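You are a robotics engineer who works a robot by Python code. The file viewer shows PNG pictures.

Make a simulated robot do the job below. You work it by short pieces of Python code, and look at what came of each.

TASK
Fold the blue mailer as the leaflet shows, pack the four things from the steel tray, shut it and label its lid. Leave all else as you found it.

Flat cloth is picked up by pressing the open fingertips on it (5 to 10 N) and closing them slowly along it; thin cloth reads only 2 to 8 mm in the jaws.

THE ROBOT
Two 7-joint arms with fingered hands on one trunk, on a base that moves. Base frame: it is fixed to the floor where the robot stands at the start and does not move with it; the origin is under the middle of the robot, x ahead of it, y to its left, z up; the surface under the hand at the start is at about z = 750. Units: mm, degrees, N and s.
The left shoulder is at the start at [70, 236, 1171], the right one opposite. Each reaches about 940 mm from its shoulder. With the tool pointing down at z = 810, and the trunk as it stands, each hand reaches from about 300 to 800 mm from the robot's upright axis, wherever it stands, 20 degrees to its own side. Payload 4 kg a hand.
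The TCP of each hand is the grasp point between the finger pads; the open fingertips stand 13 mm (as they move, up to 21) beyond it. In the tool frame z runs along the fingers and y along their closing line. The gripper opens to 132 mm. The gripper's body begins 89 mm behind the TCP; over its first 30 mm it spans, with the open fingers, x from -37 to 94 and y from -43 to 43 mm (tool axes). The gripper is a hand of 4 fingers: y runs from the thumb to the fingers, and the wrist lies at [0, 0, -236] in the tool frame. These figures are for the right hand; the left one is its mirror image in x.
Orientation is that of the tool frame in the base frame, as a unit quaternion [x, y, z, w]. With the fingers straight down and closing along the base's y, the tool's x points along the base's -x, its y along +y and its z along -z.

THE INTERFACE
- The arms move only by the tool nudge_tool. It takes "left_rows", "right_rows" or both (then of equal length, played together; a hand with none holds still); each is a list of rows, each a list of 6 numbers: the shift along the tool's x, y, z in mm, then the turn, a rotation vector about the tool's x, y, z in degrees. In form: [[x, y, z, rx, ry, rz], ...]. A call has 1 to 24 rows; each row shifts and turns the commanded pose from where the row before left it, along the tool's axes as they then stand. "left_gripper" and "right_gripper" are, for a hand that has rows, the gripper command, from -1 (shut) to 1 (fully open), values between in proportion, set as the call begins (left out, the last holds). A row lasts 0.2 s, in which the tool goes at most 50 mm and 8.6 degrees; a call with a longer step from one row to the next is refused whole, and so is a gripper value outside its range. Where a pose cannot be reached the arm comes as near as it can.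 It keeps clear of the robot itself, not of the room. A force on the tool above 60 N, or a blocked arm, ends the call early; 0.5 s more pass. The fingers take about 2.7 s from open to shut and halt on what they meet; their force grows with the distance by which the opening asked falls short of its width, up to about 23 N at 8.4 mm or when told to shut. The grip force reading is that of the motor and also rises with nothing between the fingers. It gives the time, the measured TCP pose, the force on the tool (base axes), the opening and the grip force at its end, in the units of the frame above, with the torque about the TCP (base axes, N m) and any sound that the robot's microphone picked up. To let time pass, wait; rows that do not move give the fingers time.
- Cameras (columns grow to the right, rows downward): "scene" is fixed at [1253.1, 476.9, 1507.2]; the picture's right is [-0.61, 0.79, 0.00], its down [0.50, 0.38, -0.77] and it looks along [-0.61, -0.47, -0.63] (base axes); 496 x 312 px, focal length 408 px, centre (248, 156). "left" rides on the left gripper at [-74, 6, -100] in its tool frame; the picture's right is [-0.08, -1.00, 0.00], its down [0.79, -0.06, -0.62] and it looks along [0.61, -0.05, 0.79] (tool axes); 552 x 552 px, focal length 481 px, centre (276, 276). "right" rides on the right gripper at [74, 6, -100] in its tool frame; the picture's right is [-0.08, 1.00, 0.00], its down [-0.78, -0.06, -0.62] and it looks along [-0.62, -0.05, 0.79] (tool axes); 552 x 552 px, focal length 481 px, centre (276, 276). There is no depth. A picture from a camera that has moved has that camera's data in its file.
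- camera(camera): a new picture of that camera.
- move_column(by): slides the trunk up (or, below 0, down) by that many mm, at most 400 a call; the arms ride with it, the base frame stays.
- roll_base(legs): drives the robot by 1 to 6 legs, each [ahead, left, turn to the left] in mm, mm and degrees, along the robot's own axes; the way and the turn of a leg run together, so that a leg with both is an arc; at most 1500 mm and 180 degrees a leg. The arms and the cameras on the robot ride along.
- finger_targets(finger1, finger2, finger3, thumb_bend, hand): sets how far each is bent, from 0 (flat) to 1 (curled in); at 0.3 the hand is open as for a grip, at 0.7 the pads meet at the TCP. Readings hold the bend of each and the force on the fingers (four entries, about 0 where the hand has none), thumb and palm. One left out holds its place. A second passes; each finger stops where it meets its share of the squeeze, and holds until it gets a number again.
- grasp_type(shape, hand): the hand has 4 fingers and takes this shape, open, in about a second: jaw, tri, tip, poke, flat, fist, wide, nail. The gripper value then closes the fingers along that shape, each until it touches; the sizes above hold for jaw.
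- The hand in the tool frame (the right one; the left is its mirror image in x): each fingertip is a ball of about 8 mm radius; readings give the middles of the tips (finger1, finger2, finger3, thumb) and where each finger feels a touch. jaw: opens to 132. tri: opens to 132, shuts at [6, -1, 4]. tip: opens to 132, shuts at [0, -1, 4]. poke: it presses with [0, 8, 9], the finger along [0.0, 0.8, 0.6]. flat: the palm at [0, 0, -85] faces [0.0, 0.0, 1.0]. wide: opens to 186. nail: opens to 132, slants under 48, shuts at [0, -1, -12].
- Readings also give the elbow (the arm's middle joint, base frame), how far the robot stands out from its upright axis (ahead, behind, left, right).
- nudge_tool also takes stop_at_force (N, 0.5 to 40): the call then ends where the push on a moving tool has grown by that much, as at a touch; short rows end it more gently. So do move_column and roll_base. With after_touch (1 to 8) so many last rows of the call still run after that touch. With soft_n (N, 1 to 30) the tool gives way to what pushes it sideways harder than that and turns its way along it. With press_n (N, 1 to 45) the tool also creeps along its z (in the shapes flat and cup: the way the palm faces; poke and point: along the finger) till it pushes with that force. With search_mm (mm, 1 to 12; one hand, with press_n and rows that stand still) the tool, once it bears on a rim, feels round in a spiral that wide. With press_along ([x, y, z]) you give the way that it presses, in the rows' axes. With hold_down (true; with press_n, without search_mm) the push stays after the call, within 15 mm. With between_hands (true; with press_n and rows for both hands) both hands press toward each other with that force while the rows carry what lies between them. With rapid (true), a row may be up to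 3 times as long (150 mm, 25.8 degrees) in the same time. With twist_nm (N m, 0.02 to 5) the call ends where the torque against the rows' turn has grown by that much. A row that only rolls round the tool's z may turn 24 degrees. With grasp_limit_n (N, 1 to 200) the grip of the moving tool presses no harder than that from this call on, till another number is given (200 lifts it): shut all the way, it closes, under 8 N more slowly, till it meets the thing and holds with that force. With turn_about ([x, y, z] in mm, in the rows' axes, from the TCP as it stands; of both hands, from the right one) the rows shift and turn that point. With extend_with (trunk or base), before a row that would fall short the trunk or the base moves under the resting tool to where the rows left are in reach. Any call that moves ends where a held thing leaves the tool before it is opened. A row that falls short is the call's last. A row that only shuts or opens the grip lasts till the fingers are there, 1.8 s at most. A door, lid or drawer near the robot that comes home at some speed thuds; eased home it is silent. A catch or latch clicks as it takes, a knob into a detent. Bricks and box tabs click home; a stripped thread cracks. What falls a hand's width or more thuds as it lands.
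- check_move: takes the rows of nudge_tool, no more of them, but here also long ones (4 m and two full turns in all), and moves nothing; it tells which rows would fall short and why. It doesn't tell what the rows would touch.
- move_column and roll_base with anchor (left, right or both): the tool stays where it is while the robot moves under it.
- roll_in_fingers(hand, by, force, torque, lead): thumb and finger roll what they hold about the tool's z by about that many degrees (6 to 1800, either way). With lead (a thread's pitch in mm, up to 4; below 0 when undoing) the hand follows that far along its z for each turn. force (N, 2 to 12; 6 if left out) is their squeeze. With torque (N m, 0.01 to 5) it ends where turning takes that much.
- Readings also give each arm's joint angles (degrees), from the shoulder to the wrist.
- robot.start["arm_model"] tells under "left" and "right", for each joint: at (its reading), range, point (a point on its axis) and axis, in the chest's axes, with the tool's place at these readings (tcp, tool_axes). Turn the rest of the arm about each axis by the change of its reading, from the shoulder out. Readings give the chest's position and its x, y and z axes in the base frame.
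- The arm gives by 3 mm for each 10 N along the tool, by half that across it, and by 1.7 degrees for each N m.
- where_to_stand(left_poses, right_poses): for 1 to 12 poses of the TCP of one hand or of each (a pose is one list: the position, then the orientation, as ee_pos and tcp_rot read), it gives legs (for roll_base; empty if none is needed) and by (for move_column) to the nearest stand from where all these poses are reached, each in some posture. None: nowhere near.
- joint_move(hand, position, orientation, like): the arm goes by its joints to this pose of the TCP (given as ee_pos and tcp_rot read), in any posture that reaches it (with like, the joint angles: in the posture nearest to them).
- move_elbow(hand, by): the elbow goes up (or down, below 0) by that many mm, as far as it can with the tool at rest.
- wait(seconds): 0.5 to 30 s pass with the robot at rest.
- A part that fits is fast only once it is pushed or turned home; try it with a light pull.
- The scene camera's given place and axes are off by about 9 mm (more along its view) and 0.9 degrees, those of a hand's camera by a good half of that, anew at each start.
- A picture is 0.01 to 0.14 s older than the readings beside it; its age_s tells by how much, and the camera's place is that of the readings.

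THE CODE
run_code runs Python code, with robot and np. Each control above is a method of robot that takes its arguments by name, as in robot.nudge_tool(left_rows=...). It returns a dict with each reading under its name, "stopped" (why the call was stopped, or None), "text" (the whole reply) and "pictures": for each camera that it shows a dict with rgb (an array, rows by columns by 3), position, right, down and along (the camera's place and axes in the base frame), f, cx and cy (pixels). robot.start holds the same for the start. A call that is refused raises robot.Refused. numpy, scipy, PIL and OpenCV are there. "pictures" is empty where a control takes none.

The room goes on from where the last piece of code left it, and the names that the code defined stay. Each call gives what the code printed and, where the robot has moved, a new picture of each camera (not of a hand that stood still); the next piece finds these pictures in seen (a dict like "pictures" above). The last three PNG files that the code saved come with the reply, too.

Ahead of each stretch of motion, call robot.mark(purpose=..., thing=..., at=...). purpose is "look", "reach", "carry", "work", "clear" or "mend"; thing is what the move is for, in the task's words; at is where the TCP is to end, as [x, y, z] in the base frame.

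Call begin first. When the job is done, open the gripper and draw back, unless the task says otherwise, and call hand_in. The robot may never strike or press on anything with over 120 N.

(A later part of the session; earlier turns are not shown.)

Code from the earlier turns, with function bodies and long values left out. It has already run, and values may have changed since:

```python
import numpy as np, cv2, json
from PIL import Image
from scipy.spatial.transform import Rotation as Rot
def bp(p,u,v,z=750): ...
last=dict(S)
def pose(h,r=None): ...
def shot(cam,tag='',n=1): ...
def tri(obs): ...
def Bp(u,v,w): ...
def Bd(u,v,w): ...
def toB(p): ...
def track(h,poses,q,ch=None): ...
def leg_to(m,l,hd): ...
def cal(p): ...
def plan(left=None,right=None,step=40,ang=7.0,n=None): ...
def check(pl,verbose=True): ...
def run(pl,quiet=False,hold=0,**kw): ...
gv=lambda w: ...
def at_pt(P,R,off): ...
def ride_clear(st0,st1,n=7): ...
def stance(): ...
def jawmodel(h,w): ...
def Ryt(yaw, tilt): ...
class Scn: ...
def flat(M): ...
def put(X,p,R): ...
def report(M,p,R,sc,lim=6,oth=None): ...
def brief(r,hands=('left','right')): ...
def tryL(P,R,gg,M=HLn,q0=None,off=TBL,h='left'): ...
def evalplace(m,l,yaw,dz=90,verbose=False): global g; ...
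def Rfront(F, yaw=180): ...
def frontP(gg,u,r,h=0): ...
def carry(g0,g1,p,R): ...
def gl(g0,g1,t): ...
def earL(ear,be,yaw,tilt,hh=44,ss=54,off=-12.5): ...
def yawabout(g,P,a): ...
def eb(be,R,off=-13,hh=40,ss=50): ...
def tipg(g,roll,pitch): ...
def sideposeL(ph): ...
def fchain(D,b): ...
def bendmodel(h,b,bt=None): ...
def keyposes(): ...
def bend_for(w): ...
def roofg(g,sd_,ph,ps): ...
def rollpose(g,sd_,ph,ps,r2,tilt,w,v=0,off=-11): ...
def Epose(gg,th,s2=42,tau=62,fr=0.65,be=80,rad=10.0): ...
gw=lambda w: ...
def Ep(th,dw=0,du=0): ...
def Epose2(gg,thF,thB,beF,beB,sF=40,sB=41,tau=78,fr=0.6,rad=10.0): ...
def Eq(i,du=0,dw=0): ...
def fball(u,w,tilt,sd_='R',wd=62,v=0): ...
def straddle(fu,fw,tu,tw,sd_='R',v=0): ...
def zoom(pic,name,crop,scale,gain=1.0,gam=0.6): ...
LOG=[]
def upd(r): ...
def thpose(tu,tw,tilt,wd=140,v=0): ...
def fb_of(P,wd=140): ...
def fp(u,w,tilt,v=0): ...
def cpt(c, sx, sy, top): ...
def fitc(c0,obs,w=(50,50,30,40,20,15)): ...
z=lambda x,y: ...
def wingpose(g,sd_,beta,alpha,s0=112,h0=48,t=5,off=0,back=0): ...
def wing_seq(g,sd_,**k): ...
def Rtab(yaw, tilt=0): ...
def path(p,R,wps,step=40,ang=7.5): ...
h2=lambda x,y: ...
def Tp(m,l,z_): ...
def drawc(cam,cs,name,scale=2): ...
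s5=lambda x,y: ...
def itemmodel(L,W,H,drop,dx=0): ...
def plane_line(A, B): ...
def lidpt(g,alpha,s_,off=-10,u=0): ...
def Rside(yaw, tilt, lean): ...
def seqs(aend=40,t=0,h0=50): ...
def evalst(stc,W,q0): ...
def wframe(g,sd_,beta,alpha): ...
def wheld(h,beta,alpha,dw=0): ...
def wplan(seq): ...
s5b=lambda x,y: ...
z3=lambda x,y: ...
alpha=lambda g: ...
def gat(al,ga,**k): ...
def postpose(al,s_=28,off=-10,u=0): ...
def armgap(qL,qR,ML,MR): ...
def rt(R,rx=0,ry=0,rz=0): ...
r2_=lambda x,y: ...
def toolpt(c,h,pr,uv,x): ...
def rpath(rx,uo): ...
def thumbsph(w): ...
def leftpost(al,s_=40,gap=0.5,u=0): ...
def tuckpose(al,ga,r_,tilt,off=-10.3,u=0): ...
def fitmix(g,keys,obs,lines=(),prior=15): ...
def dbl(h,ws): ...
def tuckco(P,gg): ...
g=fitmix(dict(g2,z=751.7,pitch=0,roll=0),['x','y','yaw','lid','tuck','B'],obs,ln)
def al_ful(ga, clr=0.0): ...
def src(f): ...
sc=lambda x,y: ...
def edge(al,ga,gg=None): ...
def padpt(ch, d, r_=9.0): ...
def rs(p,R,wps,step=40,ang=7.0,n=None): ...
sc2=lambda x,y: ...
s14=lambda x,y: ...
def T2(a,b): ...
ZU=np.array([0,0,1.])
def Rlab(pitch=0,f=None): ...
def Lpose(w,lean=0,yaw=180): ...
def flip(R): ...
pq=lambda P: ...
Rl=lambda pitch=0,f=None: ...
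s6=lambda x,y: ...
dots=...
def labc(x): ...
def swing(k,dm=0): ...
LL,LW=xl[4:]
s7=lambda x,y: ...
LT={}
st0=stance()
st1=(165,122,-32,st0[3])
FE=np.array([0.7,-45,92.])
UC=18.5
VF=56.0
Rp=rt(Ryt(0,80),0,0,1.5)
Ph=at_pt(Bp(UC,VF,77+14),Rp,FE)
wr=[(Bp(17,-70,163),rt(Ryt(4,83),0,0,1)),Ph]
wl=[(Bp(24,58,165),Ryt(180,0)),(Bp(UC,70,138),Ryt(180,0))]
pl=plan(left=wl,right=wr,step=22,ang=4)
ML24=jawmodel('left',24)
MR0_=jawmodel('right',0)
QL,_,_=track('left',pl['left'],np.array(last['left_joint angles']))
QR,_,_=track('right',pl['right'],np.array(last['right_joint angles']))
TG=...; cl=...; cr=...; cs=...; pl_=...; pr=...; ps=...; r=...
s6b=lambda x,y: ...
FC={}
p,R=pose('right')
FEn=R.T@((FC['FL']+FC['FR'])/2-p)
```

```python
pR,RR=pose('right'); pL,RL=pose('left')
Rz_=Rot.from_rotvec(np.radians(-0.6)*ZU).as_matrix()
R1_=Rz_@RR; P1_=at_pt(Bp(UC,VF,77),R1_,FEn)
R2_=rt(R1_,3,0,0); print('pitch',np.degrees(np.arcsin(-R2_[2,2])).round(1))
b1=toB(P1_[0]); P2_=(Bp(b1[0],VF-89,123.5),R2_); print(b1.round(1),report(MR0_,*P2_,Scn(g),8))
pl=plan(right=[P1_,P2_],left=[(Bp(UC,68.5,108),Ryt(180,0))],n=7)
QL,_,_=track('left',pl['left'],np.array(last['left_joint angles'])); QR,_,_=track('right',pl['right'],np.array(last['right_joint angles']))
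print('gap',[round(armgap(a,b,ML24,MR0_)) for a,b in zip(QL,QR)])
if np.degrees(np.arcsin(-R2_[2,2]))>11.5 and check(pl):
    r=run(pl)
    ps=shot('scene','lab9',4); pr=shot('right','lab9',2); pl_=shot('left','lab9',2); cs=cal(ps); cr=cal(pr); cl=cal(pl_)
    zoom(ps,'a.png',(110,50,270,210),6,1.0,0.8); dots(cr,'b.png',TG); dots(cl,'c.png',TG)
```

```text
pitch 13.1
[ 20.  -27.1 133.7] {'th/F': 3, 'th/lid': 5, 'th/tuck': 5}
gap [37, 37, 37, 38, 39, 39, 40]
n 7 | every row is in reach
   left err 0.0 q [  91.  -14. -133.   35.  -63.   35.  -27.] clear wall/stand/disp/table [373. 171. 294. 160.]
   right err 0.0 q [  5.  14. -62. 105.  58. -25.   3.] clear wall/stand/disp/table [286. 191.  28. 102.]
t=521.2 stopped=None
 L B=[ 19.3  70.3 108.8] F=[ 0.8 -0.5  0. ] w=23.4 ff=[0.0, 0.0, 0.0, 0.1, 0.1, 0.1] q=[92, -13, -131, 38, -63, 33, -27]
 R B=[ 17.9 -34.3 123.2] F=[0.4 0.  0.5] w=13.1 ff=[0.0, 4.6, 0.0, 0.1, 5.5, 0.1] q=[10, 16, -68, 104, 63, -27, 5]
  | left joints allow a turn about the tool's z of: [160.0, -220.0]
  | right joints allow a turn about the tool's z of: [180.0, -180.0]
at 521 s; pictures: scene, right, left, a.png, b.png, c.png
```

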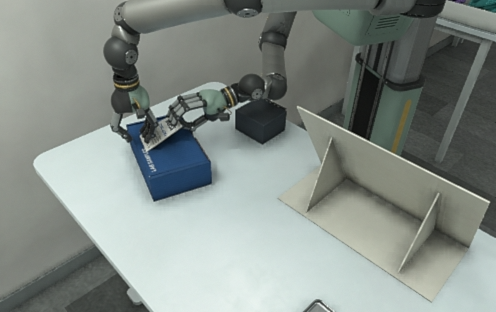

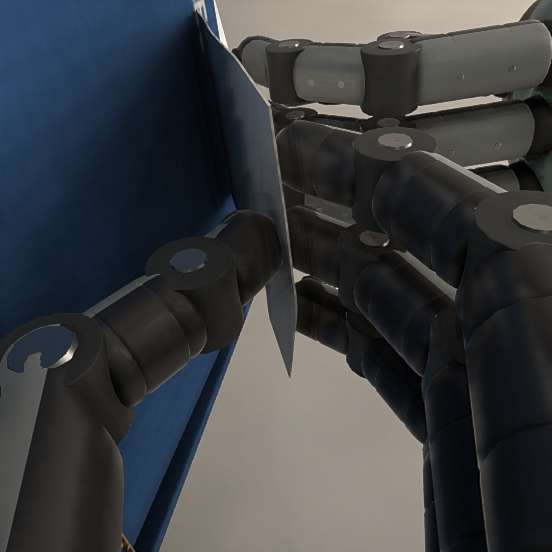

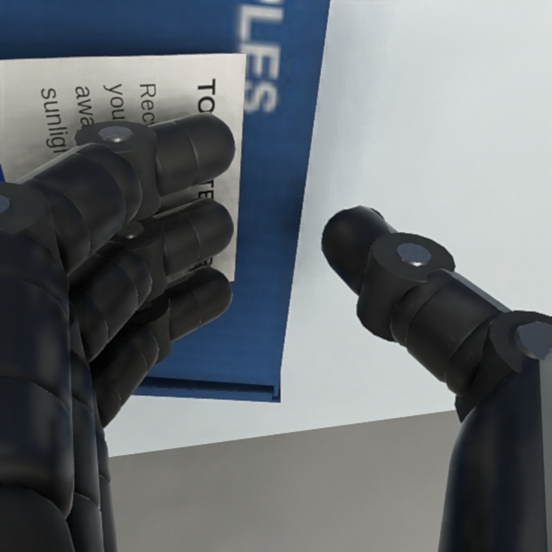

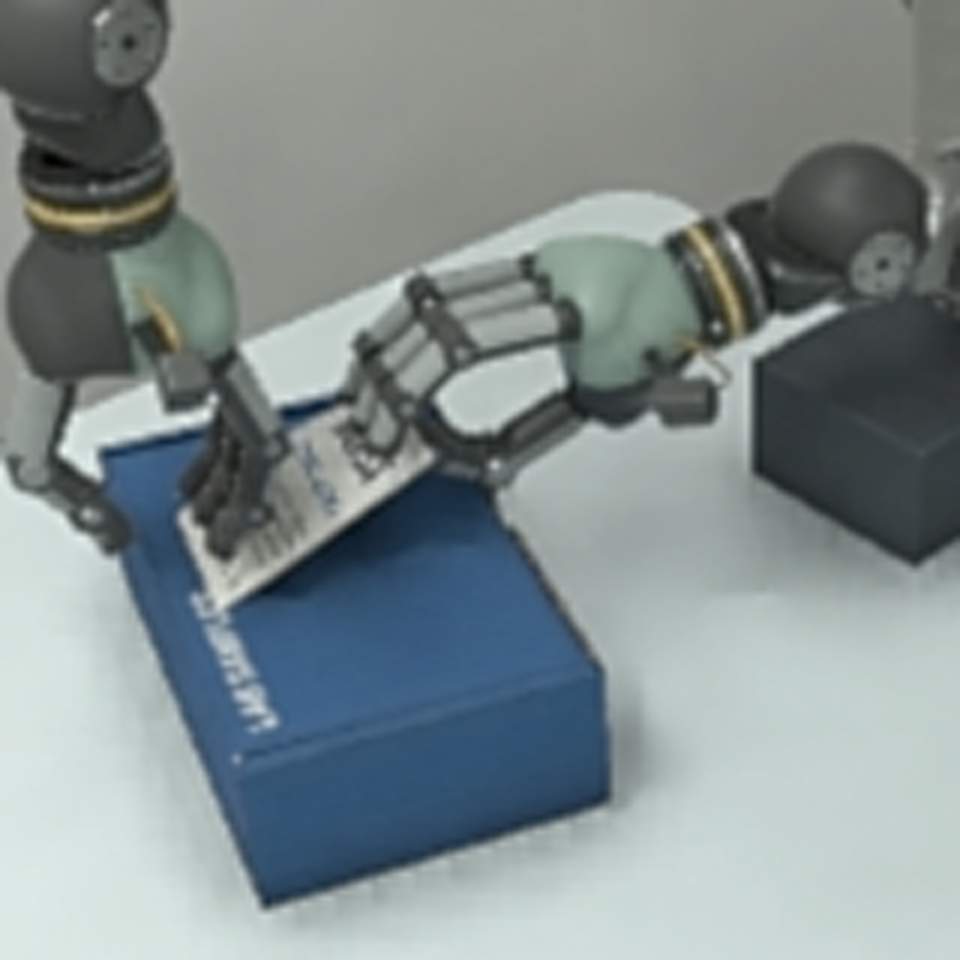

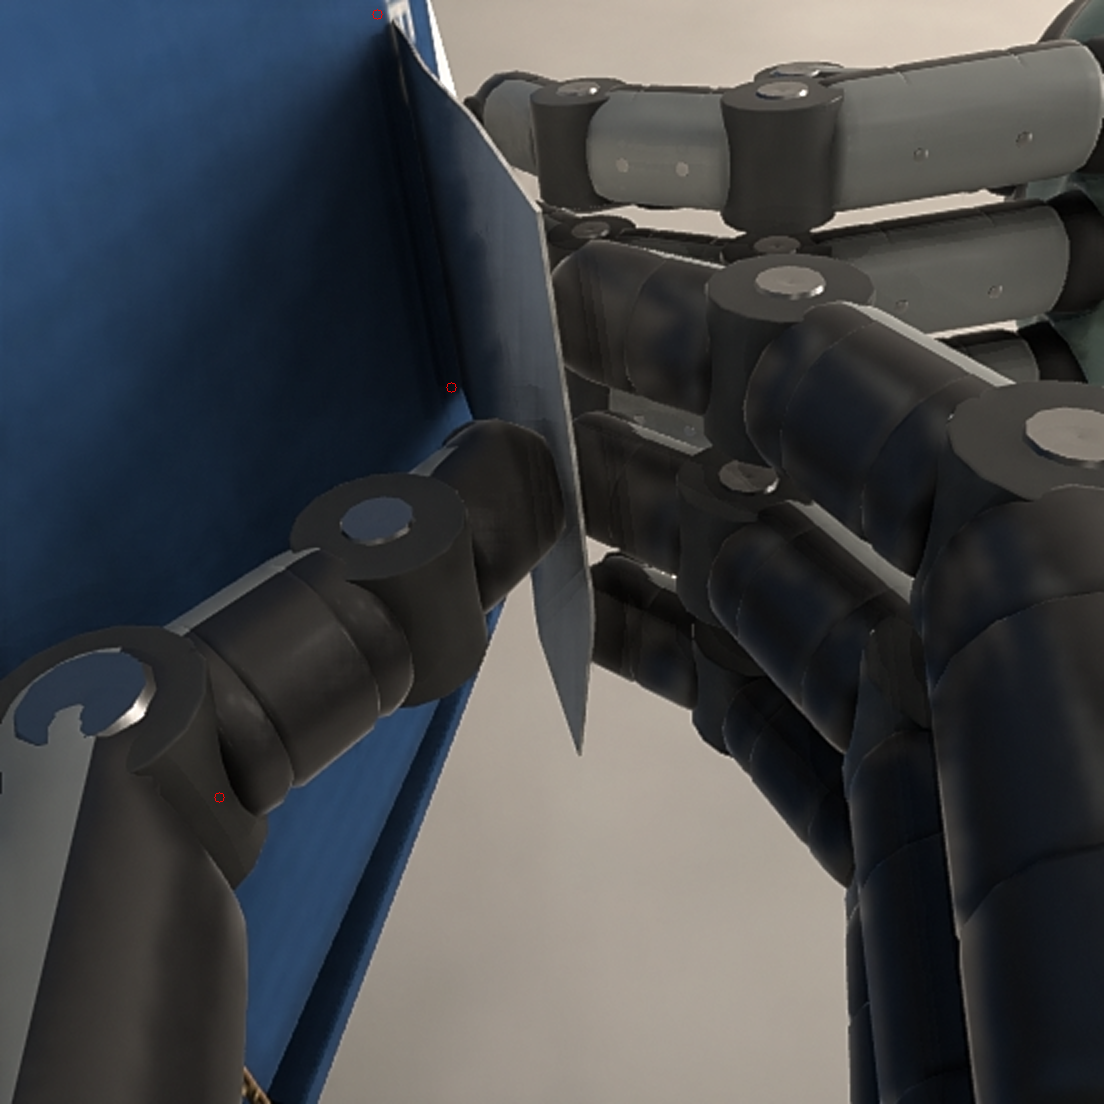

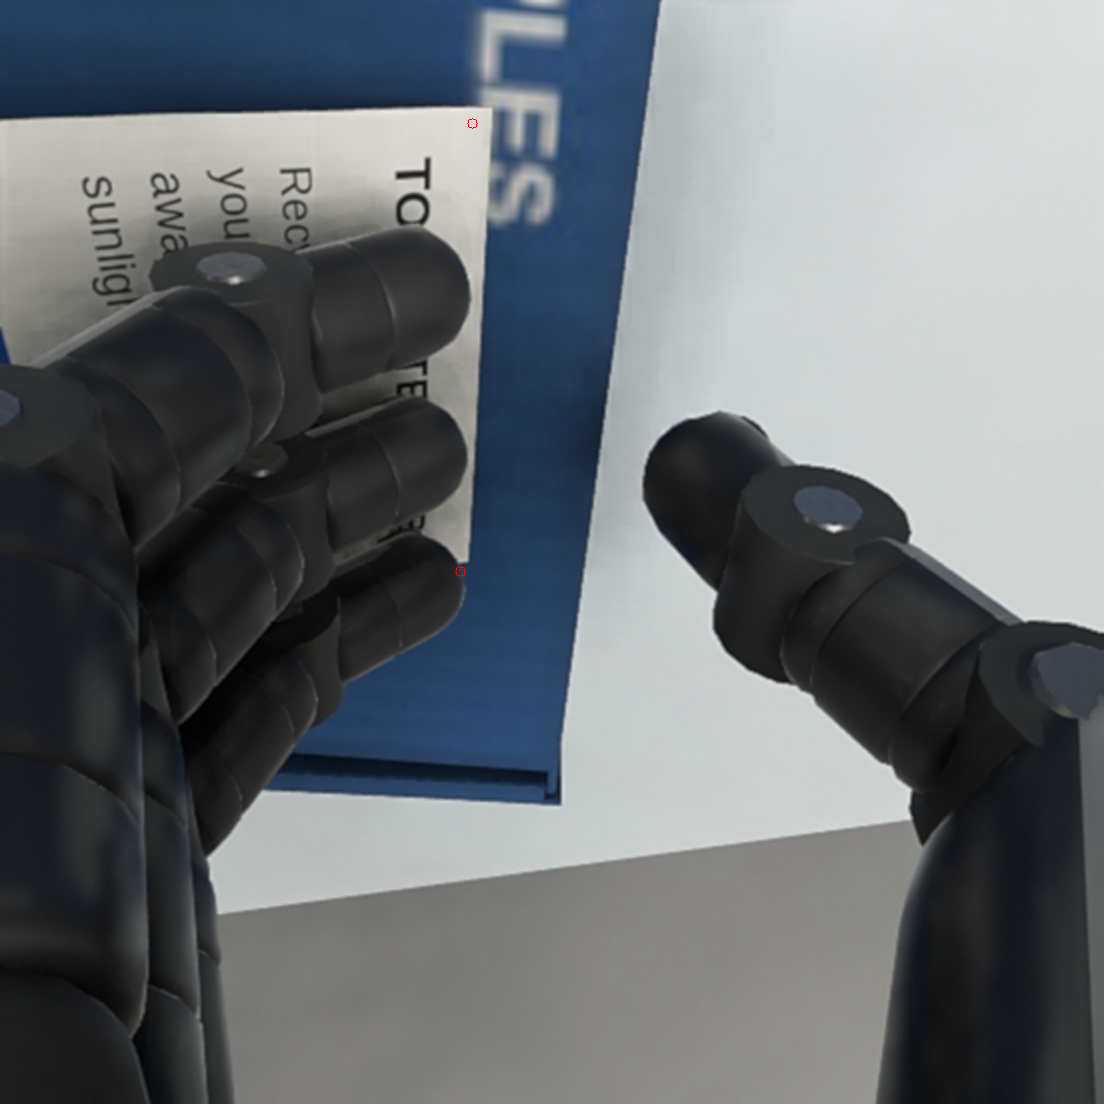

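```python
for nm,uv in (('FL',h2(492,108)),('FR',h2(467,562))): print(nm,toB(bp(cl,*uv,751.7+77.3)).round(1))
print('corner',toB(bp(cl,*h2(560,804),751.7+79.5)).round(1),'hinge',toB(bp(cl,*h2(660,2),751.7+77)).round(1),toB(bp(cl,*h2(563,735),751.7+77)).round(1))
pR,RR=pose('right'); pL,RL=pose('left')
robot.mark(purpose='work',thing='label (press its far end on the lid)',at=Bp(UC,68,92).round().tolist())
pl=plan(right=[(pR+Bd(2,-1.5,0),RR)],left=[(Bp(UC,68,97),RL)],n=2)
r=run(pl)
r=upd(robot.nudge_tool(left_rows=[[0.]*6]*4,press_n=8)); brief(r)
pL,RL=pose('left'); print([toB(pL+RL@x).round(1) if x else None for x in (last['left_touch'] or [])])
ps=shot('scene','lab10',3); pr=shot('right','lab10',1); pl_=shot('left','lab10',1); cs=cal(ps); cr=cal(pr); cl=cal(pl_)
zoom(ps,'a.png',(110,50,270,210),6,1.0,0.8); dots(cr,'b.png',TG); dots(cl,'c.png',TG)
```

```text
FL [-21.8  58.5  77.3]
FR [54.  57.2 77.3]
corner [119.4  79.3  79.5] hinge [-35.4  78.3  77. ] [99.5 78.3 77. ]
t=522.1 stopped=None
 L B=[16.1 66.5 96.6] F=[ 0.1 -0.8  0.3] w=23.5 ff=[0.1, 0.0, 0.0, 0.0, 0.0, 0.0] q=[91, -12, -131, 39, -62, 32, -26]
 R B=[ 20.8 -37.  124.6] F=[-0.4  0.  -0.3] w=13.1 ff=[0.0, 4.6, 0.0, 0.0, 5.4, 0.0] q=[9, 16, -68, 105, 63, -27, 5]
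  | left joints allow a turn about the tool's z of: [160.0, -220.0]
  | right joints allow a turn about the tool's z of: [180.0, -180.0]
t=523.4 stopped=None
 L B=[16.7 67.2 93.3] F=[-0.2  0.4  7.3] w=24.1 ff=[5.2, 1.0, 0.8, 0.0, 0.0, 0.1] q=[91, -13, -132, 37, -62, 32, -27]
 R B=[ 20.6 -36.8 124.5] F=[-0.4  0.8 -1.9] w=13.2 ff=[0.1, 4.6, 0.1, 0.0, 5.2, 0.1] q=[9, 16, -68, 105, 63, -27, 5]
  | left_mean force: [-0.2, 0.72, 6.12]
  | right_mean force: [0.92, -0.48, -0.96]
  | left joints allow a turn about the tool's z of: [160.0, -220.0]
[array([-8.2, 48.9, 78.8]), array([14.2, 49.2, 79.9]), array([37.4, 48.7, 78.8]), None]
at 523 s; pictures: scene, left, a.png, b.png, c.png
```

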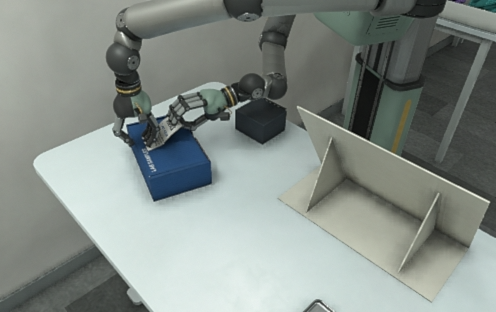

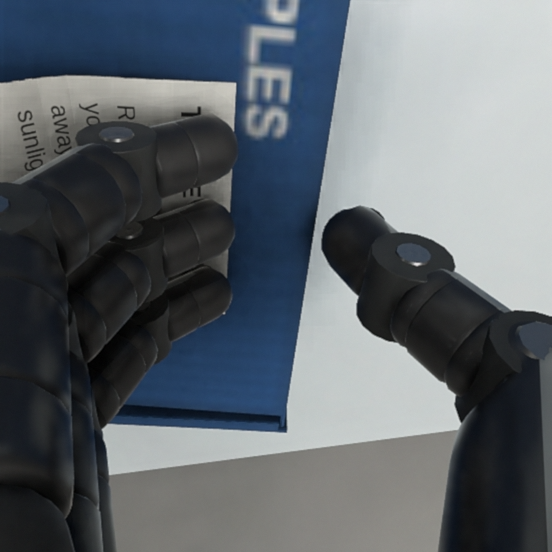

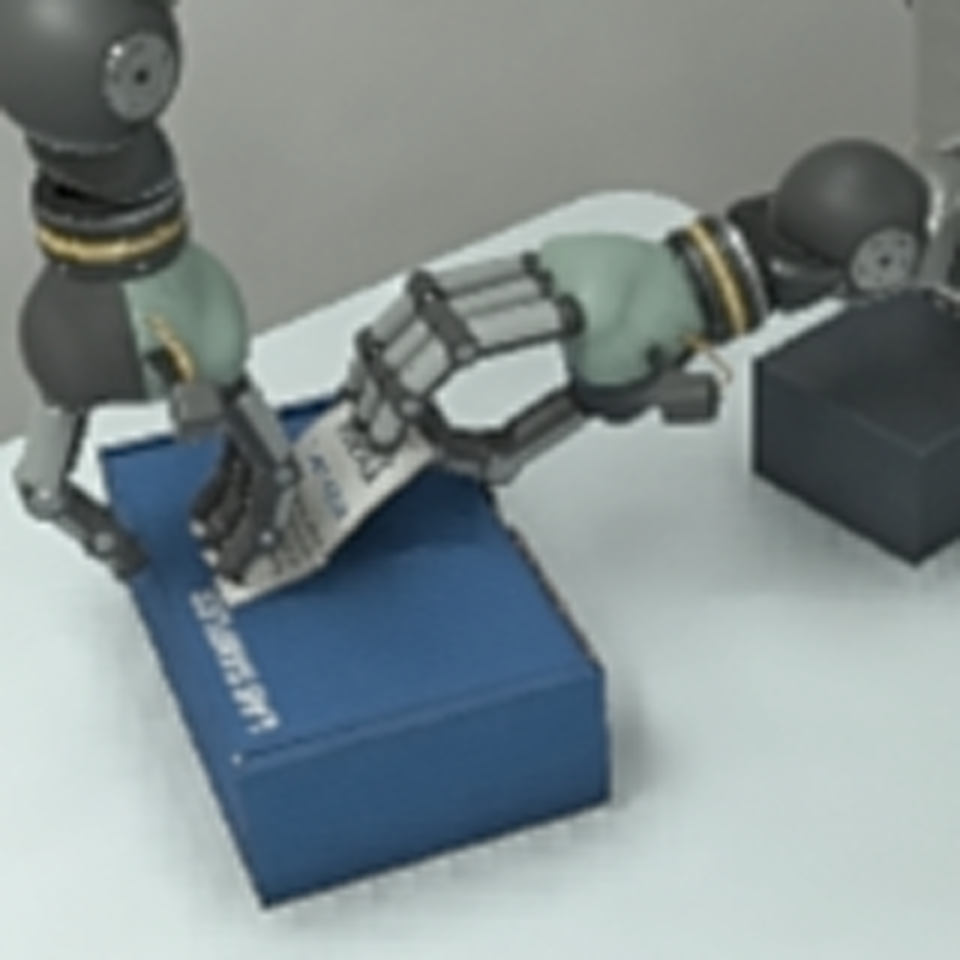

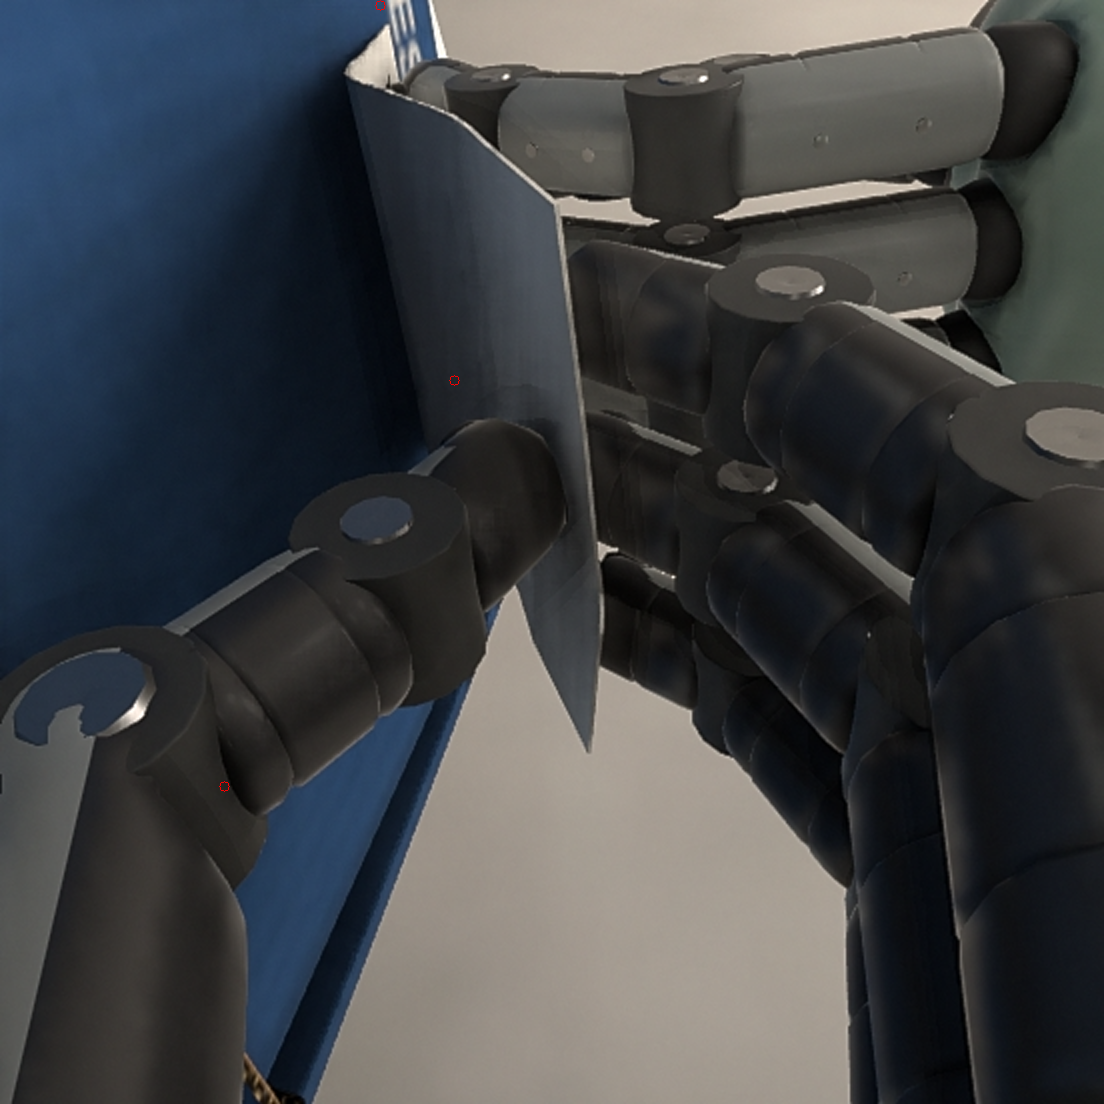

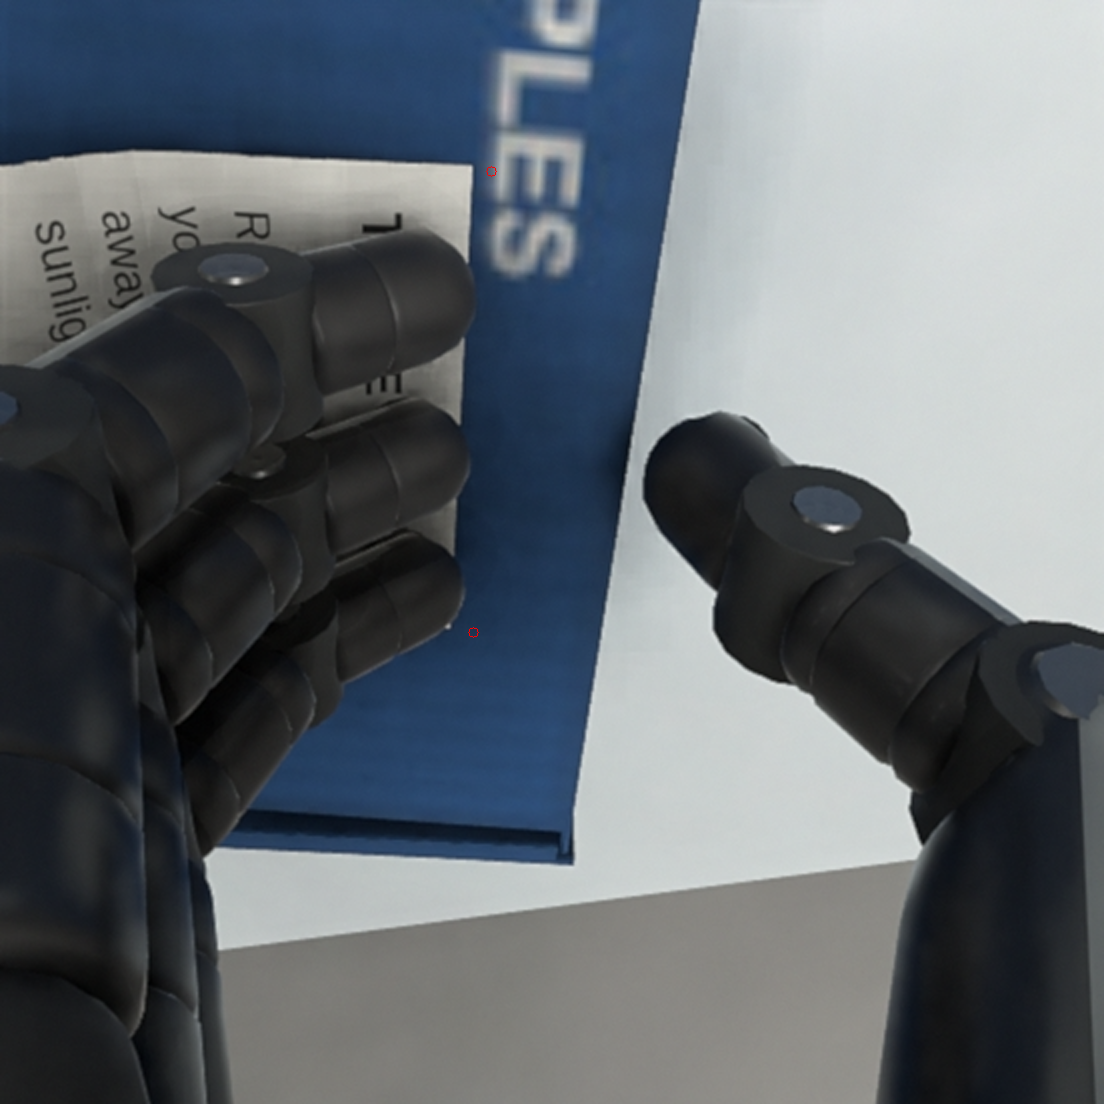

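```python
pR,RR=pose('right')
robot.mark(purpose='clear',thing='label',at=(pR+Bd(0,-55,0)).round().tolist())
pts=[(0,1.5,1),(0,2,2),(0,2,3),(0,-4,4),(0,-16,5),(0,-34,4),(0,-55,0)]
r=run({'right':[(pR+Bd(*d_),RR) for d_ in pts]},right_gripper=gv(16),grasp_limit_n=200); brief(r,('left',)); print(last['right_touch'],r['right_fingertips'])
ps=shot('scene','lab11',3); pr=shot('right','lab11',1); pl_=shot('left','lab11',1); cs=cal(ps); cr=cal(pr); cl=cal(pl_)
zoom(ps,'a.png',(110,50,270,210),6,1.0,0.8); dots(cr,'b.png',TG); dots(cl,'c.png',TG)
```

```text
t=525.4 stopped=None
 R B=[ 21.5 -94.1 125. ] F=[-0.7  0.9 -0.4] w=17.7 ff=[0.0, 0.0, 0.0, 0.0, 0.6, 0.1] q=[4, 18, -72, 111, 69, -23, 0]
  | right joints allow a turn about the tool's z of: [190.0, -170.0]
t=525.4 stopped=None
 L B=[16.9 65.5 93.6] F=[-0.6 -1.5  5.2] w=23.5 ff=[4.6, 0.7, 0.0, 0.0, 0.0, 0.0] q=[91, -13, -132, 37, -62, 32, -27]
  | right joints allow a turn about the tool's z of: [190.0, -170.0]
[None, None, None, [0.3, -9.6, 5.3]] [[23.3, 16.2, 5.1], [-0.1, 15.1, 4.8], [-22.0, 16.3, 5.0], [0.0, -19.7, 2.8]]
at 526 s; pictures: scene, right, a.png, b.png, c.png
```

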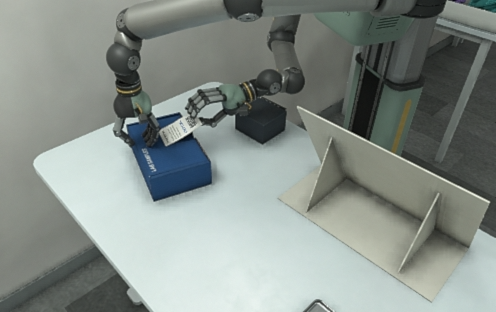

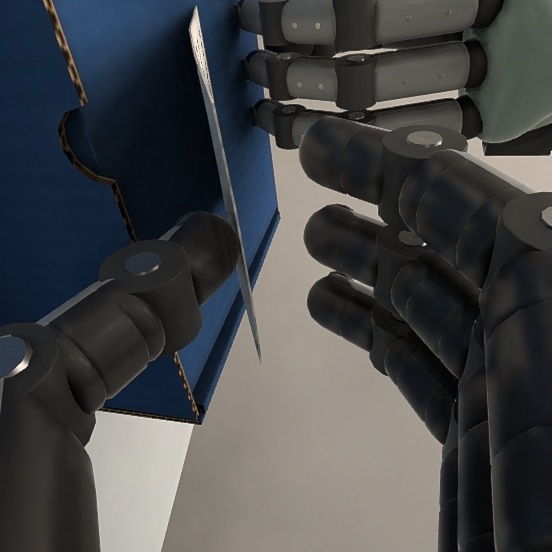

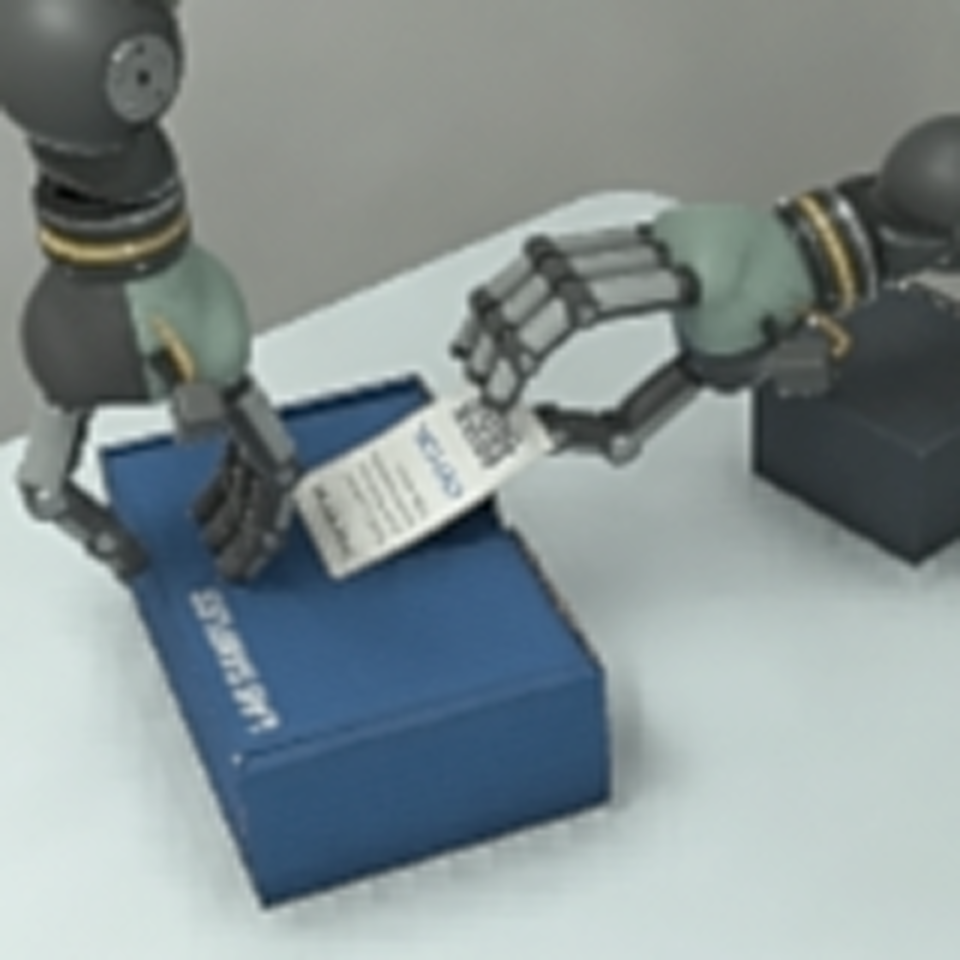

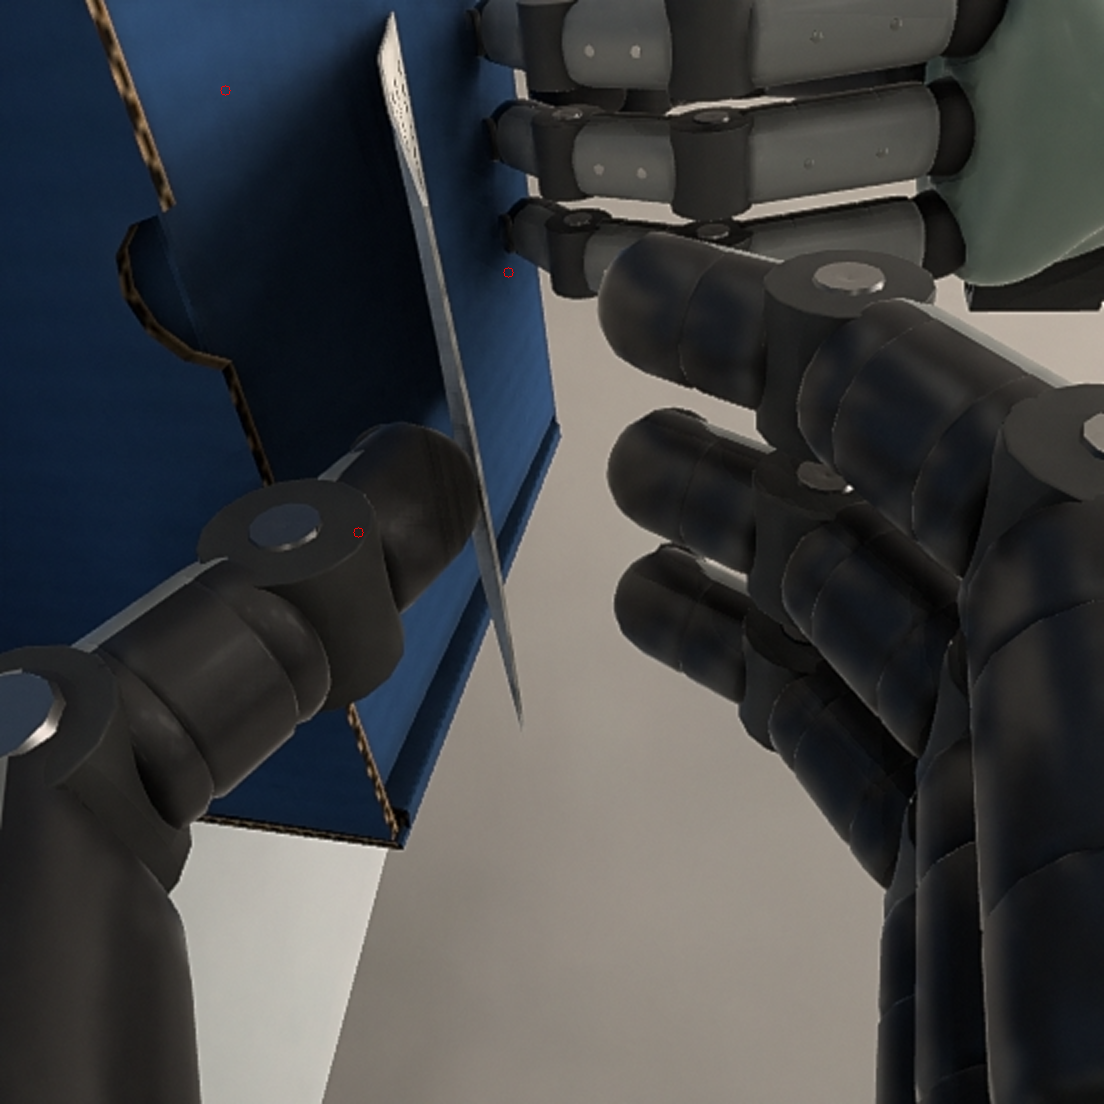

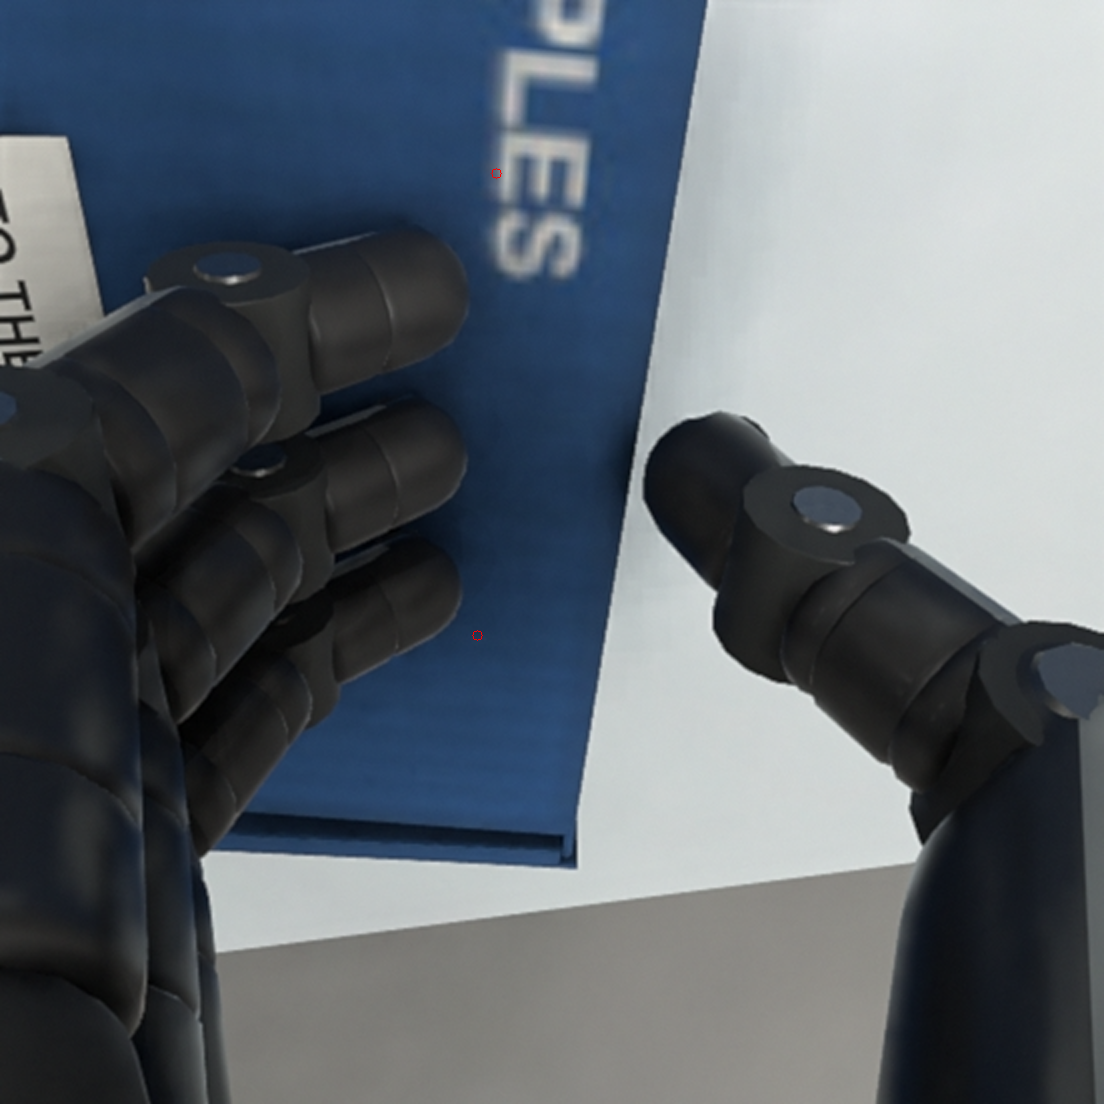

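```python
print(LOG[-1][:200]); print([l for l in LOG[-1].split('\n') if 'touch' in l or 'force' in l or 'bend' in l])
p,R=pose('right')
for nm,ob_ in (('FL',[(cl,*h2(67,137)),(cr,*h2(392,12)),(cs,*s6b(337,580))]),('NL',[(cr,*h2(427,208)),(cs,*s6b(556,440))])):
    X,e=tri(ob_); print(nm,toB(X).round(1),(R.T@(X-p)).round(1),e)
print('edge',[toB(bp(cl,*h2(*uv),751.7+77.5)).round(1) for uv in ((67,137),(103,315),(147,280))],'FR scene',toB(bp(cs,*s6b(296,492),751.7+77.5)).round(1))
zoom(pr,'b.png',(150,0,330,400),4,1.5,0.7)
```

```text
clock: 525.4
left_ee_pos: [726.8, -257.5, 845.3]
left_tcp_rot: [-0.519, 0.855, 0.0, -0.001]
left_contact_force: [-1.1, 1.2, 5.2]
left_wrist_torque: [0.15, 0.06, 0.0]
left_grip_width: 23.5
left_grasp_f
['left_contact_force: [-1.1, 1.2, 5.2]', 'left_grasp_force: 0.1', 'left_bend: [0.62, 0.63, 0.63, 0.63]', 'left_finger forces: [4.6, 0.7, 0.0, 0.0, 0.0, 0.0]', 'left_touch: [[-24.1, 18.5, 15.0], [-1.7, 19.6, 14.5], -, -]', 'right_contact_force: [1.1, 0.2, -0.4]', 'right_grasp_force: 0.1', 'right_bend: [0.65, 0.65, 0.65, 0.64]', 'right_finger forces: [0.0, 0.0, 0.0, 0.0, 0.6, 0.1]', 'right_touch: [-, -, -, [0.3, -9.6, 5.3]]']
FL [-18.1   5.7  77.2] [ 39.8 -25.4 107.7] [[1.8, 7.7], [-1.9, -4.7], [0.1, -0.0]]
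NL [ -18.1 -101.5  120.7] [39.4 -7.  -6.5] [[4.7, 2.9], [0.1, 0.3]]
edge [array([-20. ,   5.8,  77.5]), array([ 2.3,  5.3, 77.5]), array([-3. , 12. , 77.5])] FR scene [54.   3.7 77.5]
at 526 s; pictures: b.png
```

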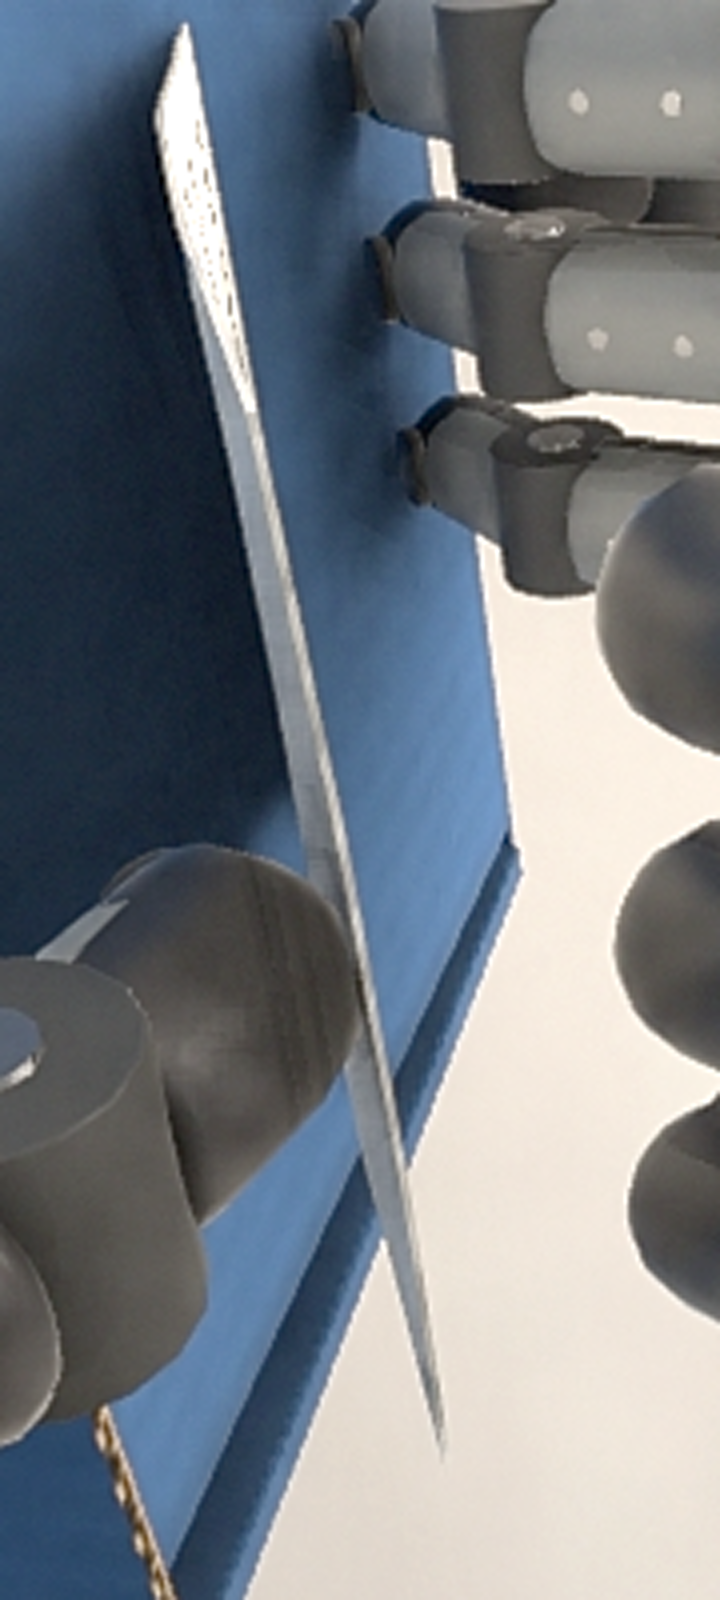

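```python
robot.mark(purpose='mend',thing='label',at=Bp(UC+1.5,-29,151).round().tolist())
r=upd(robot.finger_targets(finger1=0.685,finger2=0.715,finger3=0.685,thumb_bend=0.715,hand='right')); brief(r,('right',))
print(r['right_fingertips'],last['right_touch'],r['right_bend'],r['right_grasp_force'])
pr=shot('right','lab12',1); Image.fromarray(pr['rgb']).save('b.png')
```

```text
t=526.8 stopped=None
 R B=[ 21.3 -94.  125.1] F=[ 0.1 -0.3  0.4] w=15.3 ff=[0.0, 3.5, 0.0, 0.1, 1.9, 0.1] q=[4, 18, -72, 111, 69, -23, 0]
  | left_mean force: [-1.11, 0.64, 5.05]
  | right_mean force: [-0.05, 0.03, 0.02]
[[23.3, 10.5, 4.3], [-0.3, 6.8, 4.3], [-22.9, 10.9, 5.0], [0.3, -9.3, 4.6]] [None, [-0.3, -0.5, 3.5], None, [0.2, -0.9, 5.3]] [0.68, 0.71, 0.68, 0.7] 2.1
at 527 s; pictures: scene, b.png
```

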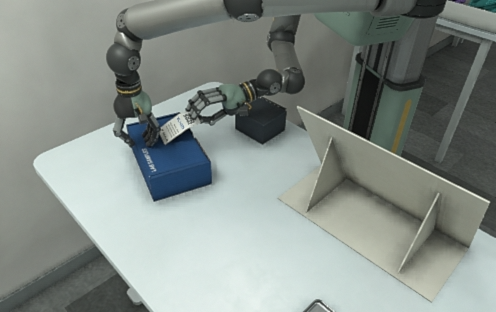

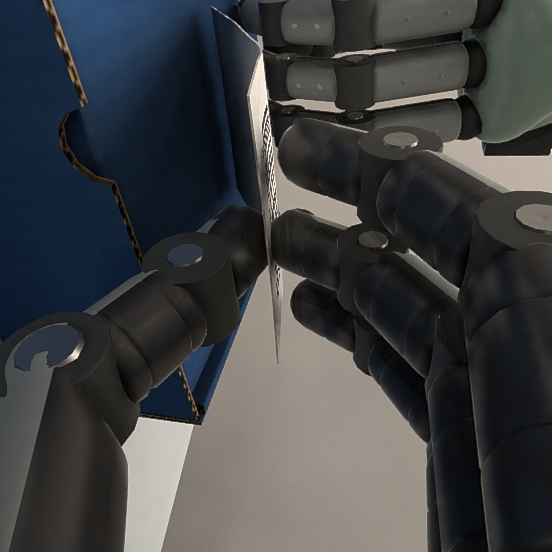

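```python
pR,RR=pose('right'); pL,RL=pose('left')
wr=[(Bp(21.3,-91,137),RR),(Bp(21,-80,147),RR),(Bp(20.7,-55,149),RR),(Bp(20.5,-36,146),RR)]
wl=[(Bp(17,65,115),RL),(Bp(17.5,64,135),RL),(Bp(18,64,140),RL),(Bp(UC,64,140),RL)]
pl={'right':rs(pR,RR,wr,n=7),'left':rs(pL,RL,wl[:3],n=3)+[wl[-1]]*4}
r=run(pl); print(last['right_touch'])
ps=shot('scene','lab13',4); pr=shot('right','lab13',2); pl_=shot('left','lab13',2); cs=cal(ps); cr=cal(pr); cl=cal(pl_)
zoom(ps,'a.png',(110,50,270,210),6,1.0,0.8); dots(cr,'b.png',TG); dots(cl,'c.png',TG)
```

```text
t=528.7 stopped=None
 R B=[ 20.2 -33.9 146.3] F=[ 0.5 -0.3 -0.4] w=15.9 ff=[0.0, 3.5, 0.1, 0.0, 2.2, 0.1] q=[10, 16, -68, 108, 64, -29, 2]
 L B=[ 19.5  64.7 136.7] F=[ 0.3 -0.5  0. ] w=23.3 ff=[0.1, 0.0, 0.0, 0.1, 0.0, 0.0] q=[96, -10, -127, 44, -65, 31, -26]
  | left joints allow a turn about the tool's z of: [160.0, -230.0]
  | right joints allow a turn about the tool's z of: [190.0, -180.0]
[None, [-0.3, -0.6, 4.8], None, [-0.2, -1.1, 4.8]]
at 529 s; pictures: scene, right, left, a.png, b.png, c.png
```

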